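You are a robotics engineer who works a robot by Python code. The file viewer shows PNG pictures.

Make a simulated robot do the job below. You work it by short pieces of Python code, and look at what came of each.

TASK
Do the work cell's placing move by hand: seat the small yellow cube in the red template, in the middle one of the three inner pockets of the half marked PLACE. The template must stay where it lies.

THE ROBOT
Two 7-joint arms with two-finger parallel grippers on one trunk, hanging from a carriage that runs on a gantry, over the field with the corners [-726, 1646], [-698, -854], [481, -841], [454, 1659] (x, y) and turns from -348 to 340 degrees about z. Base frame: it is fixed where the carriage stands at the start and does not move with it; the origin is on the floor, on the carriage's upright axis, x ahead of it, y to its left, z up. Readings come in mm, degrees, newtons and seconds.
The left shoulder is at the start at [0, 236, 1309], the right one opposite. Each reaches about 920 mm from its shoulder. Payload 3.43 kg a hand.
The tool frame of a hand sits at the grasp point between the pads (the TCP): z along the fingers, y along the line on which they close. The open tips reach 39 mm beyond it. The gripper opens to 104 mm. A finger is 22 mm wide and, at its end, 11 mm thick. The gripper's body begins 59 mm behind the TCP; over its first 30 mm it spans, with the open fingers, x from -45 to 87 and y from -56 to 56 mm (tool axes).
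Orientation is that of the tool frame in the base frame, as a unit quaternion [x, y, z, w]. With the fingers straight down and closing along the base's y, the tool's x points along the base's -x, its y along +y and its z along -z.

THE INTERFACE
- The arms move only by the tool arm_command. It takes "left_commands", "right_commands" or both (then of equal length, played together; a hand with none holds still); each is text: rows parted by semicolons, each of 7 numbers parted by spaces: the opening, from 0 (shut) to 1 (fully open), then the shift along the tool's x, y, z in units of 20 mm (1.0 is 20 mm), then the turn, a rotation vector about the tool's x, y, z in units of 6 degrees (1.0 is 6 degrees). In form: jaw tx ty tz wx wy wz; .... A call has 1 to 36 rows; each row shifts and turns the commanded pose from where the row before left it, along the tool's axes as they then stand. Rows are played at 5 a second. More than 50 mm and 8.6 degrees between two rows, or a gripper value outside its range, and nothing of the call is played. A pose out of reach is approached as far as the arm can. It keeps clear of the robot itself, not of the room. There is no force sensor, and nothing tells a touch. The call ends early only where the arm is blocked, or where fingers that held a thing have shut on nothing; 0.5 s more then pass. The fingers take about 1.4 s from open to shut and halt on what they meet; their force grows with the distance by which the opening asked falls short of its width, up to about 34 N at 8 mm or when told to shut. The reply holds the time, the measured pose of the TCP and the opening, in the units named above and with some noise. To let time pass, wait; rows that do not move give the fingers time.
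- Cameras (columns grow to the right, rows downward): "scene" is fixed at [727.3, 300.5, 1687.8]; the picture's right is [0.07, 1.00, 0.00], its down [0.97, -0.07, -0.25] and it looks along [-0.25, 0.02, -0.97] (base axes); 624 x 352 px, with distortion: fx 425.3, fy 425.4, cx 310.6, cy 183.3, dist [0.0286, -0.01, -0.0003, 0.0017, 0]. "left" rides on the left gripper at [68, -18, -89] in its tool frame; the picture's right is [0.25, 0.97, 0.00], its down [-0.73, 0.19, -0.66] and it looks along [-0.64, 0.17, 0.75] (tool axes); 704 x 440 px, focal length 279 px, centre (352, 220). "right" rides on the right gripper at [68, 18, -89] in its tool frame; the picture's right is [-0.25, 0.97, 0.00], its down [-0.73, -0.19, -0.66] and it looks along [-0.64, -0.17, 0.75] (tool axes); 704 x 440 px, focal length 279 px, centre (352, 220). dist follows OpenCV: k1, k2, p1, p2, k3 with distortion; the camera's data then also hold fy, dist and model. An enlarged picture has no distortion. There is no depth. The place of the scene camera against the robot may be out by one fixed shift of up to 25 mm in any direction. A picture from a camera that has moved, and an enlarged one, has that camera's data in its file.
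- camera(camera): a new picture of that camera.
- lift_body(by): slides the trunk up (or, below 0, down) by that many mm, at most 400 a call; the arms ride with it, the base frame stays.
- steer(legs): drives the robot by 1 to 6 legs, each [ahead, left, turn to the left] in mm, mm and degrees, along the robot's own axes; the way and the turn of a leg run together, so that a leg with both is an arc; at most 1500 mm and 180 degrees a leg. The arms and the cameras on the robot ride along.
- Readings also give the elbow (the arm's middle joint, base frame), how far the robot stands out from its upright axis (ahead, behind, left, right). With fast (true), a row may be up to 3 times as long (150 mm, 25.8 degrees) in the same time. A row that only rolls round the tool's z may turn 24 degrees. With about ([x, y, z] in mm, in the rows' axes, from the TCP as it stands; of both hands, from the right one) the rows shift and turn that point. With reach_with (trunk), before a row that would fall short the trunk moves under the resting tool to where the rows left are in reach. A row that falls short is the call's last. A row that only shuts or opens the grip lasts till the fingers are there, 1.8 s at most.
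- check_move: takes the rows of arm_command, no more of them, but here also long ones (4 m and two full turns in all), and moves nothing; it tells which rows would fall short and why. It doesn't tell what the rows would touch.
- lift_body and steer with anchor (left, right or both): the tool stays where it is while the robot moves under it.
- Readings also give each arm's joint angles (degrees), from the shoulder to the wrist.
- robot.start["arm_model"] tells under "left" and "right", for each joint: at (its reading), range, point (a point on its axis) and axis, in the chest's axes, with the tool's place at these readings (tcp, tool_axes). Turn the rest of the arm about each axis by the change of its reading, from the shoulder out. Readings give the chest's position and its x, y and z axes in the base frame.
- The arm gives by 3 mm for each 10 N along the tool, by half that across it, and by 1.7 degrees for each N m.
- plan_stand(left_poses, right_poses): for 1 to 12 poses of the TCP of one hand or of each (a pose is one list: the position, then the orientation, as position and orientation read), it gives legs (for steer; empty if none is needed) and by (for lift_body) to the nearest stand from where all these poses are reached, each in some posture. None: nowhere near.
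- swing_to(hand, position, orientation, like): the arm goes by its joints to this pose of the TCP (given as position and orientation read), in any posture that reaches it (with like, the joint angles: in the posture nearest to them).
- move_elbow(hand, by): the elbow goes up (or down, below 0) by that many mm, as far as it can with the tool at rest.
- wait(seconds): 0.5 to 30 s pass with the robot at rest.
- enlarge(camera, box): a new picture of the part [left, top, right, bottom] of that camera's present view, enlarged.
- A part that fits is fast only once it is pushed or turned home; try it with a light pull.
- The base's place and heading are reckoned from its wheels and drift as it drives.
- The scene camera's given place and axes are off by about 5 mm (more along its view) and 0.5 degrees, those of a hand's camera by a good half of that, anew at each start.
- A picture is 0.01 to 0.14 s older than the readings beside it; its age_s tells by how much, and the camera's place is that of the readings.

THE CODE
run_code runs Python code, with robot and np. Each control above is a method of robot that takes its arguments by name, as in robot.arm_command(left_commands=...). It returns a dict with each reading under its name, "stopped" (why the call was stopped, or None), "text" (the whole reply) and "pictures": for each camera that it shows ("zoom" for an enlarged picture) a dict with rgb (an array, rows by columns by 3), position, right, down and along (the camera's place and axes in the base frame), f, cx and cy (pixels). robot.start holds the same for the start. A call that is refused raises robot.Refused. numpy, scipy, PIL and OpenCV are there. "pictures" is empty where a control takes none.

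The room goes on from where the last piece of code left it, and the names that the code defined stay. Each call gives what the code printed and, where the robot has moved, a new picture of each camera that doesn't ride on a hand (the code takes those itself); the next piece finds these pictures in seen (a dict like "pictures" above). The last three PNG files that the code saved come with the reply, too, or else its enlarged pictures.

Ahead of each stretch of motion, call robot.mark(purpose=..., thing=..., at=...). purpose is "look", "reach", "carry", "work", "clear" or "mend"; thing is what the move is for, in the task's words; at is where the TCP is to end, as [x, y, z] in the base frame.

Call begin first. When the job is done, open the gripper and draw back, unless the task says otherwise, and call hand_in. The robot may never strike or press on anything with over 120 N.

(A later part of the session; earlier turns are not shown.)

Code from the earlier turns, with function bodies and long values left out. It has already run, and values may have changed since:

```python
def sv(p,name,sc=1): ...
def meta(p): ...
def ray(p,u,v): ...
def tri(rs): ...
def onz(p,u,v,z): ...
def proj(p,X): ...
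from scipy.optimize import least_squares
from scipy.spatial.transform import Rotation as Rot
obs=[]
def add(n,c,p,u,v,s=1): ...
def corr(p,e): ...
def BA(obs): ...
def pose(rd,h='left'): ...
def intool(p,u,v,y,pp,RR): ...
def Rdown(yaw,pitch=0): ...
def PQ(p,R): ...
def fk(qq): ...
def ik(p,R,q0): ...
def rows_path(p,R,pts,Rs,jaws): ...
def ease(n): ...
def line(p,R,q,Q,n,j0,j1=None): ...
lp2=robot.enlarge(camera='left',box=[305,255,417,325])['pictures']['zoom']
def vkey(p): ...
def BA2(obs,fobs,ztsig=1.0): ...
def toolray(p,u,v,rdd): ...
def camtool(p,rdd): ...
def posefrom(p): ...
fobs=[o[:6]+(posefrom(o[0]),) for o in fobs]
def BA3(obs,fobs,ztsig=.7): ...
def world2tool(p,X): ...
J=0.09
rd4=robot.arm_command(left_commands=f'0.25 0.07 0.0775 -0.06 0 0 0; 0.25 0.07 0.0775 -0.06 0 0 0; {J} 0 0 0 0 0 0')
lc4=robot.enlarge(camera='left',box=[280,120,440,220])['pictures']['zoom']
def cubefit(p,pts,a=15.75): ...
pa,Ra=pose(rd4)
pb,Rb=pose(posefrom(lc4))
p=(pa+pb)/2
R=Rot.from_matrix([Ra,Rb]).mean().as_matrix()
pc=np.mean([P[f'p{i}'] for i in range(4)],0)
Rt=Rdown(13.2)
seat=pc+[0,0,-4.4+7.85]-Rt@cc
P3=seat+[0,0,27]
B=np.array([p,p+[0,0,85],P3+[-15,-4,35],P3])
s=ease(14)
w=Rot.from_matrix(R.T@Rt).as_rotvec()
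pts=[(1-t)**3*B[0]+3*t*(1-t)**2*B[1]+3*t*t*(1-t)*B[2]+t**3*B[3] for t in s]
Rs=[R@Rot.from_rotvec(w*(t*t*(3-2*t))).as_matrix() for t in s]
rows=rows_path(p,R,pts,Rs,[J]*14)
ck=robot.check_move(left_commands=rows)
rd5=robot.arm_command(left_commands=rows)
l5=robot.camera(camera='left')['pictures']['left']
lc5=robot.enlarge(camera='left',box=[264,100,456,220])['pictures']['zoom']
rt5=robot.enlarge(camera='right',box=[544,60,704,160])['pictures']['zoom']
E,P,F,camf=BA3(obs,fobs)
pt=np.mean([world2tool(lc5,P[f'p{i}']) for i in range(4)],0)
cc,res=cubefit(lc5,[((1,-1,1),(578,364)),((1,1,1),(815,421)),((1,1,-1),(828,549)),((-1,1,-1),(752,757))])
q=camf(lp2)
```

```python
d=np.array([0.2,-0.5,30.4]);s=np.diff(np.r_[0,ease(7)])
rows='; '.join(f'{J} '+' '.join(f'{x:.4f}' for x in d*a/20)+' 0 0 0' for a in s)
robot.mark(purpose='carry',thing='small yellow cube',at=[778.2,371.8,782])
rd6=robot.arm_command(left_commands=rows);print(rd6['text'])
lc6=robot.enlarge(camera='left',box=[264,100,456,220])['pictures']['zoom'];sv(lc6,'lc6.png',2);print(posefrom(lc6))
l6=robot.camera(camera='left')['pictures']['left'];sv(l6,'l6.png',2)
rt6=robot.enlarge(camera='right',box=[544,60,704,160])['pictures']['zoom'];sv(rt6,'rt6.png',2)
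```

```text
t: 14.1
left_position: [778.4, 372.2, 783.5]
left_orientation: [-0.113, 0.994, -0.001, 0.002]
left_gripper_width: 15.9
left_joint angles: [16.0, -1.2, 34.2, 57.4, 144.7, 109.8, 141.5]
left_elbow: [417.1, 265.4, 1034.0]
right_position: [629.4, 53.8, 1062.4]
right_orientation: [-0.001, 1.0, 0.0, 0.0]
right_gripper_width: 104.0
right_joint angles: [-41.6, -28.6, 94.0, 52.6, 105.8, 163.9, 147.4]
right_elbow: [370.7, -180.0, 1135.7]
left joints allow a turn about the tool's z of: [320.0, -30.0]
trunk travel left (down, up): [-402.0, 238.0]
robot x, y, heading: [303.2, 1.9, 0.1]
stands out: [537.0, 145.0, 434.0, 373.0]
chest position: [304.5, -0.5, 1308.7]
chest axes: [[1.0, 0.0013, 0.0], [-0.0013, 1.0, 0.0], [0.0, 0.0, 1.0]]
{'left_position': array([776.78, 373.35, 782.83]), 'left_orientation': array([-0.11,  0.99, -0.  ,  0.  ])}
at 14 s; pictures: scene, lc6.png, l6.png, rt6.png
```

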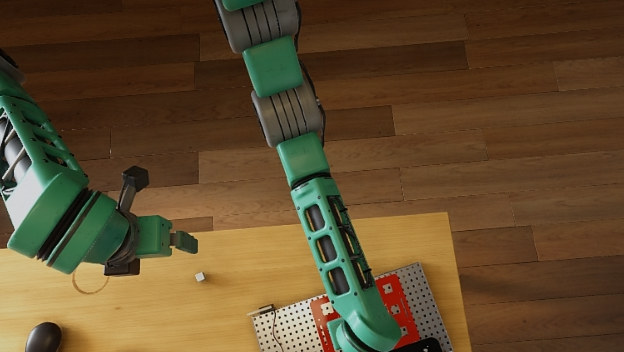

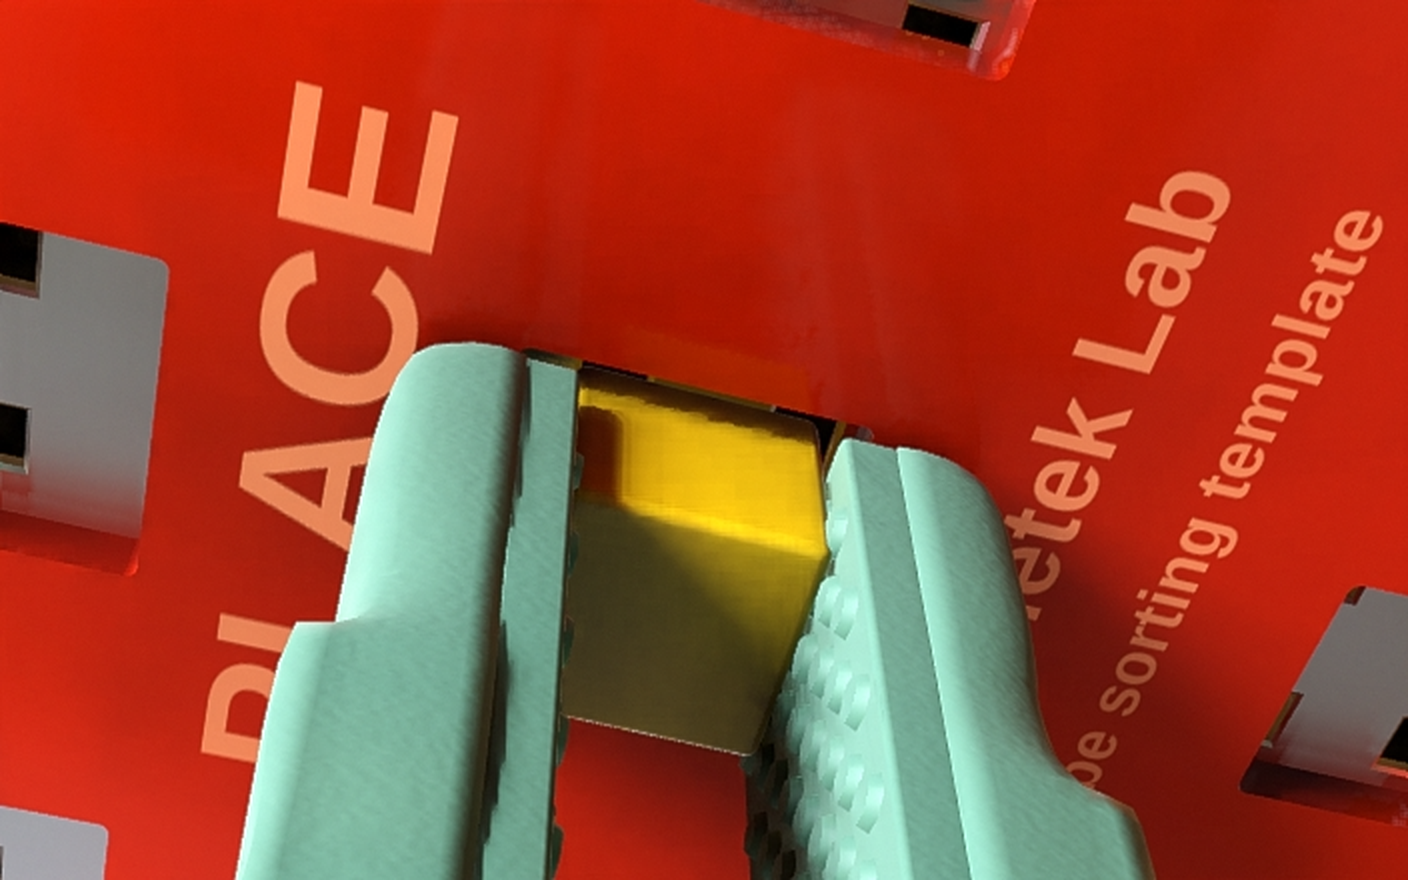

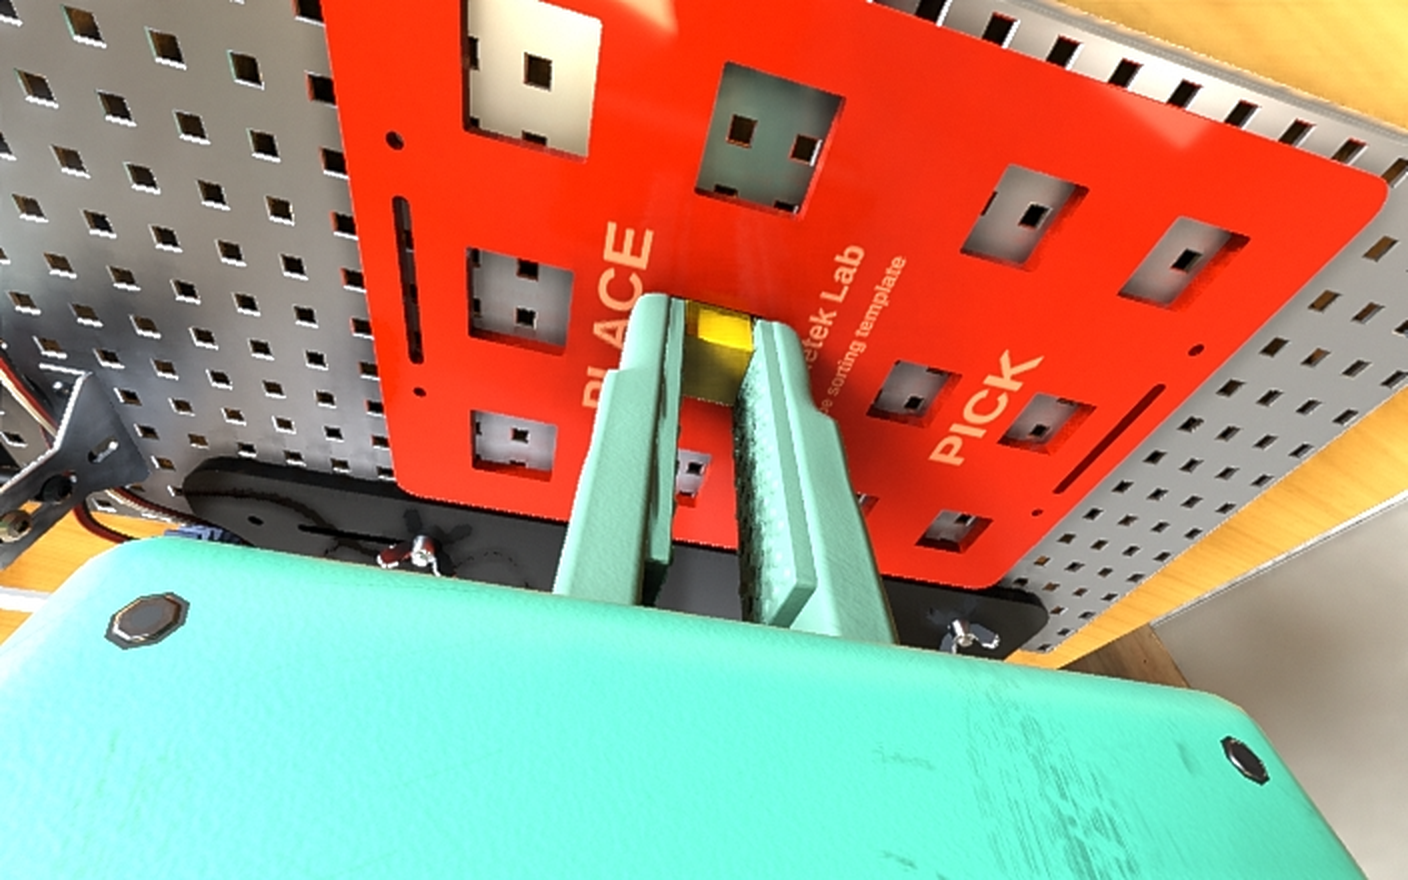

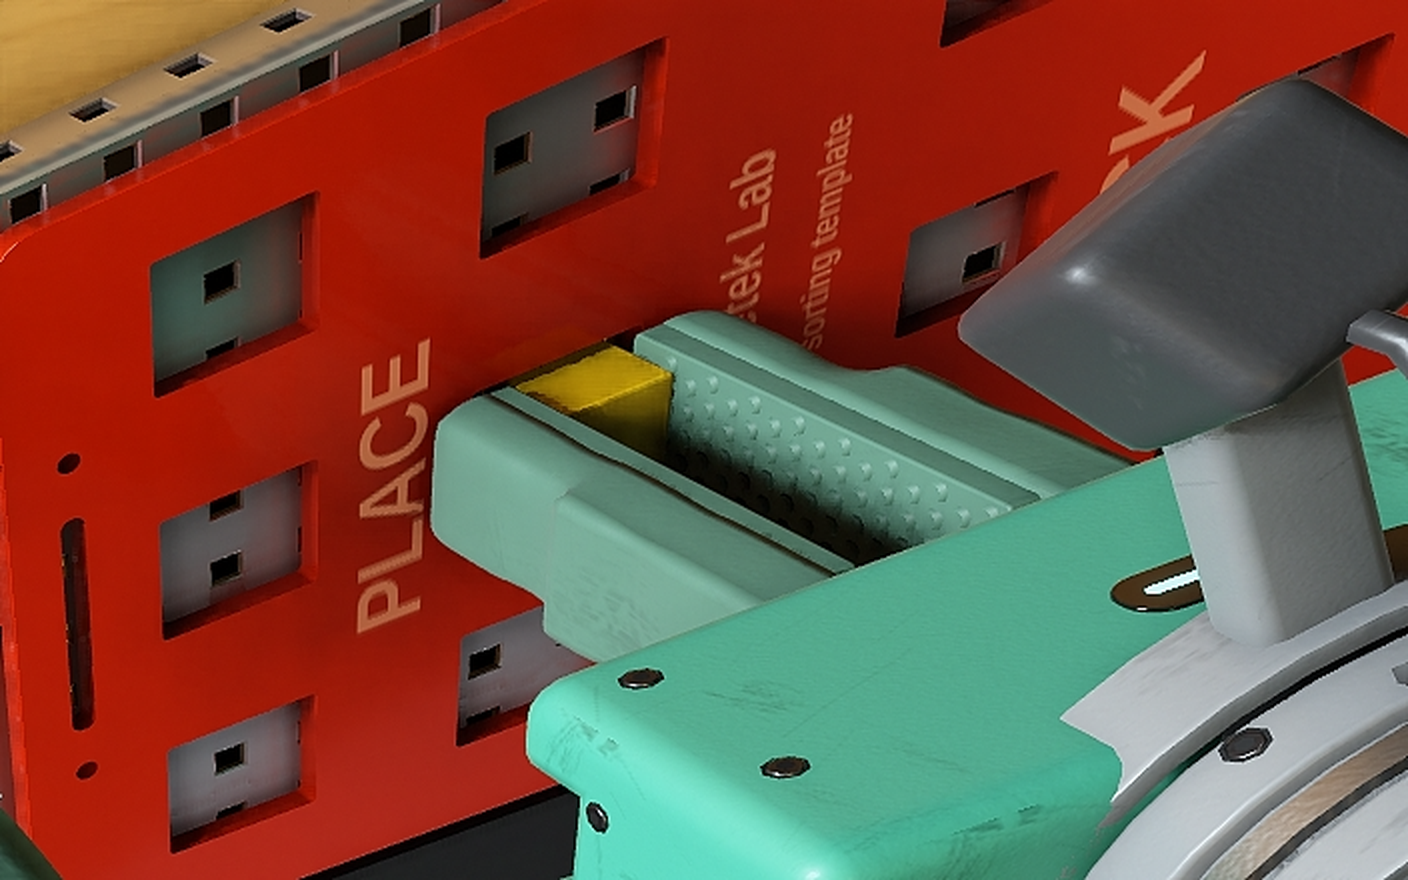

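```python
for n,a in dict(h3=(394.5,140.5),h2=(419,391.5),h1=(1196,350),h4=(1037,513)).items(): add(n,'left',l6,*a,2)
add('p1','left',lc6,875,428,2);add('d2','left',lc6,828,549,2);add('d2','right',rt6,674,374,2)
add('h3','right',rt6,68.5,463,2);add('h2','right',rt6,86.5,770,2)
E,P,F,camf=BA3(obs,fobs)
pt=np.mean([world2tool(lc6,P[f'p{i}']) for i in range(4)],0);print(pt,P['d2'],P['c2'],P['p1'])
```

```text
cost 43.84857772527204 352 
 [[-11.79 -15.02  -0.93  -0.02  -0.16   0.04]
 [ -0.8    0.88   0.39   0.08   0.1   -0.45]
 [ -2.88  -2.36   0.72  -0.14   0.    -0.43]] 
odo [ 0.64  0.06 -0.08] finger [104.1, 39.9, 25.6] [10.79  0.83 38.89 26.96 24.5 ] [0.12 0.18 0.66 0.78 0.83] sd y0 [0.53 0.43 1.08] sd p0 [0.61 0.42 1.03]
y [572.76 314.63 757.09] [15.77 15.73 15.86 15.63] [  77.97  -12.56 -102.36  167.09]
p [777.77 371.98 758.33] [22.39 22.43 22.12 22.33] [ 103.46   12.81  -76.8  -166.49]
w [660.4   52.25 757.08] [15.46 15.61 15.51 15.44] [ 110.89   20.54  -69.73 -159.65]
[-0.23 -0.77 24.14] [767.09 377.69 770.39] [767.68 377.83 800.96] [764.27 380.32 758.41]
at 14 s; pictures: none, as the robot has not moved
```

```python
robot.mark(purpose='clear',thing='small yellow cube',at=[778,372,903])
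s=np.diff(np.r_[0,ease(9)]);js=[0.205,0.205,0.3,0.44,0.58,0.72,0.86,1,1]
rows='0.205 0 0 0 0 0 0; '+'; '.join(f'{j} 0 0 {-120*a/20:.4f} 0 0 0' for a,j in zip(s,js))
rd7=robot.arm_command(left_commands=rows);print(rd7['text'])
l7=robot.camera(camera='left')['pictures']['left']
u,v=proj(l7,[778,372,760])
lc7=robot.enlarge(camera='left',box=[int(u-96),int(v-60),int(u+96),int(v+60)])['pictures']['zoom'];sv(lc7,'lc7.png',2)
rt7=robot.enlarge(camera='right',box=[544,60,704,160])['pictures']['zoom'];sv(rt7,'rt7.png',2)
z7=robot.enlarge(camera='scene',box=[290,250,470,352])['pictures']['zoom']; sv(z7,'z7.png')
```

```text
t: 16.9
left_position: [778.5, 373.0, 901.4]
left_orientation: [-0.112, 0.994, 0.0, 0.004]
left_gripper_width: 104.2
left_joint angles: [15.9, -6.0, 47.9, 63.5, 131.2, 132.8, 128.2]
left_elbow: [418.9, 269.4, 1052.1]
right_position: [629.5, 53.8, 1062.4]
right_orientation: [-0.001, 1.0, 0.0, 0.0]
right_gripper_width: 104.0
right_joint angles: [-41.6, -28.6, 94.1, 52.6, 105.8, 163.9, 147.4]
right_elbow: [370.7, -180.0, 1135.7]
left joints allow a turn about the tool's z of: [310.0, -50.0]
trunk travel left (down, up): [-402.0, 238.0]
robot x, y, heading: [303.2, 1.9, 0.1]
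stands out: [534.0, 145.0, 438.0, 373.0]
chest position: [304.6, -0.4, 1308.7]
chest axes: [[1.0, 0.0014, 0.0], [-0.0014, 1.0, 0.0], [0.0, 0.0, 1.0]]
at 17 s; pictures: scene, lc7.png, rt7.png, z7.png
```

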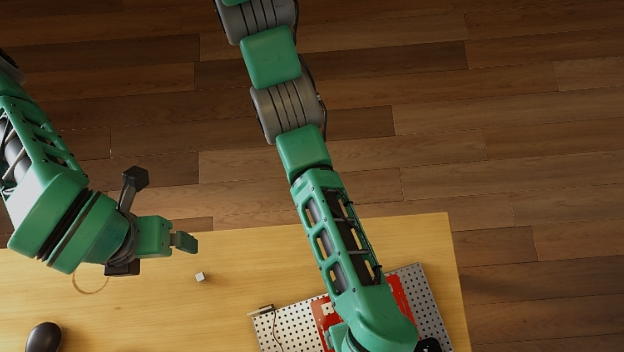

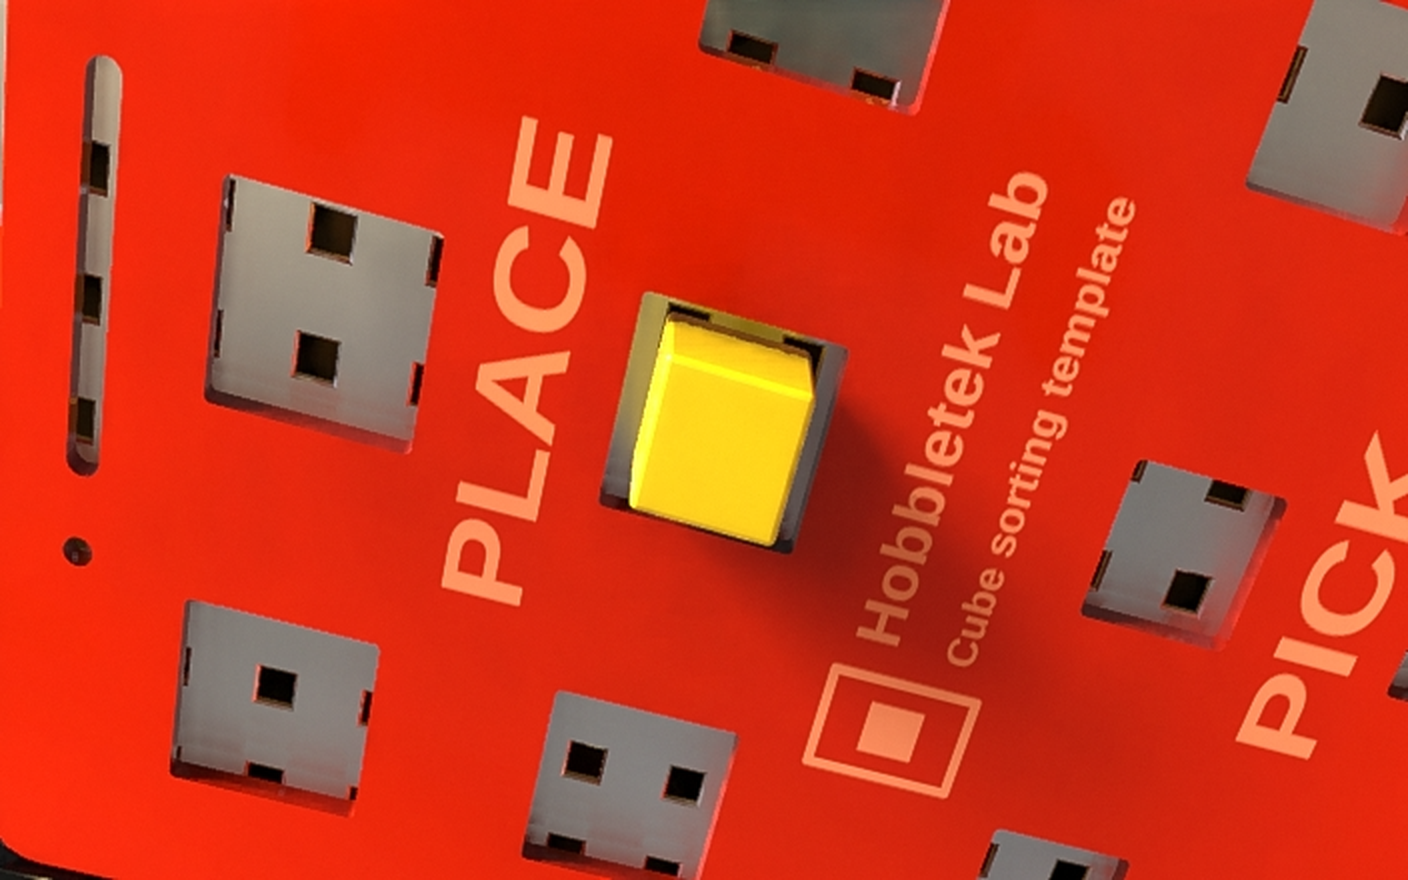

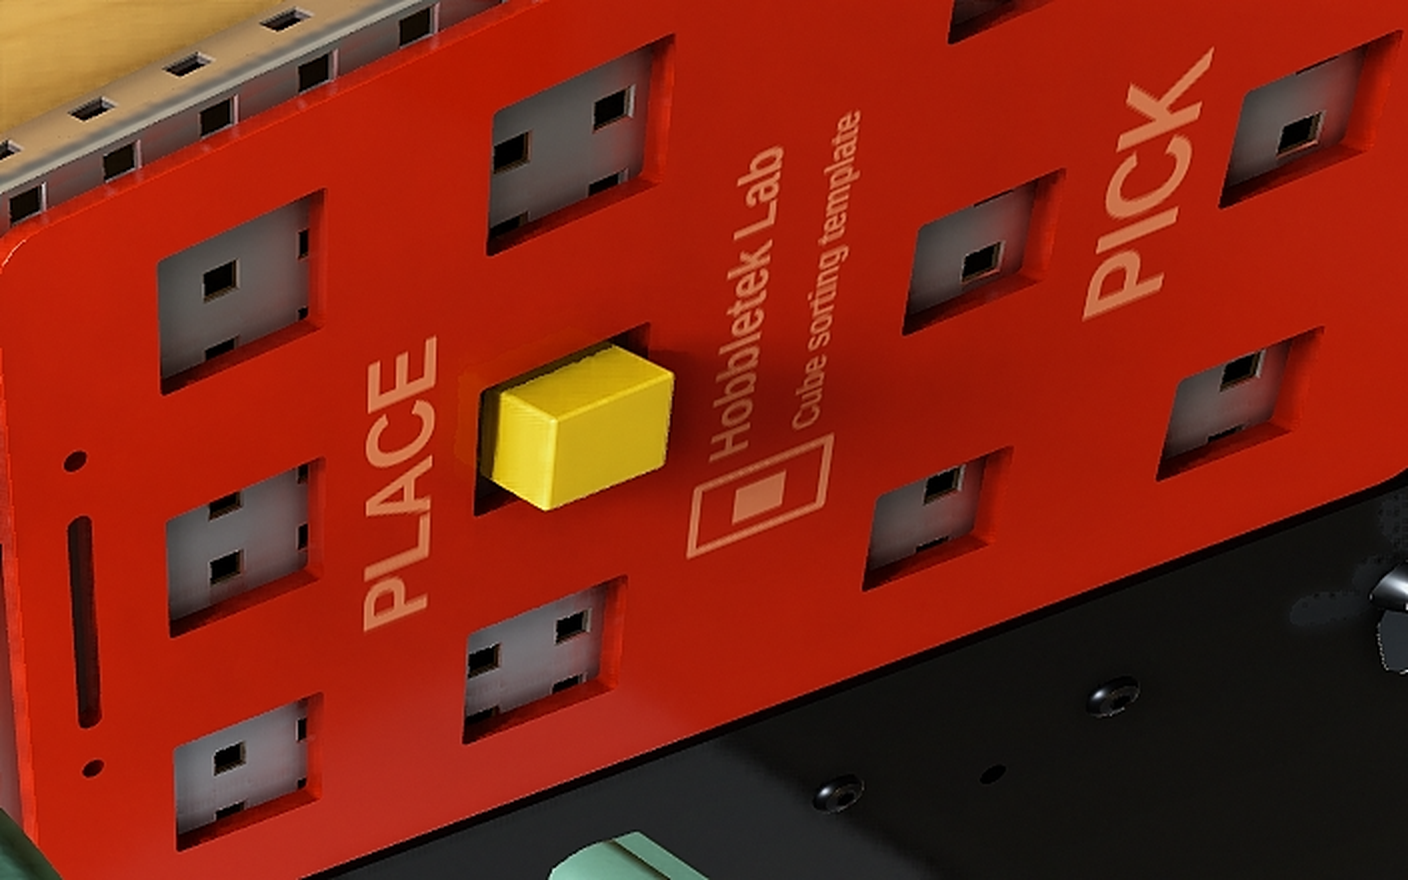

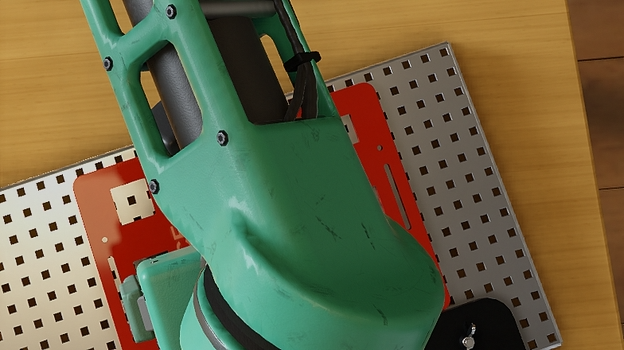

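```python
q=camf(rt5)
for a,b in [((68,462),(75,460.5)),((86,769),(93,768)),((1204,50),(1213,48))]:
    print(onz(q,b[0]/2,b[1]/2,758.3)-onz(q,a[0]/2,a[1]/2,758.3))
ql=corr(lc7,E[1])
for a,b in [((661,352),(551,419)),((816,394),(675,373)),((776,547),(666,465)),((628,507),(548,511)),((645,291),(480,390)),((598,503),(474,516))]:
    print(tri([ray(ql,a[0]/2,a[1]/2),ray(q,b[0]/2,b[1]/2)]))
```

```text
[0.02 1.03 0.  ]
[0.09 1.13 0.  ]
[0.02 1.11 0.  ]
(array([768.94, 361.05, 777.48]), [0.26, 0.26])
(array([765.32, 376.08, 778.11]), [0.05, 0.05])
(array([780.28, 379.98, 777.74]), [0.09, 0.09])
(array([783.57, 364.66, 778.24]), [0.05, 0.05])
(array([767.68, 358.2 , 765.86]), [0.08, 0.08])
(array([788.62, 363.11, 766.24]), [0.05, 0.05])
at 17 s; pictures: none, as the robot has not moved
```

Request:
hand_in()

```text
Handed in.
```

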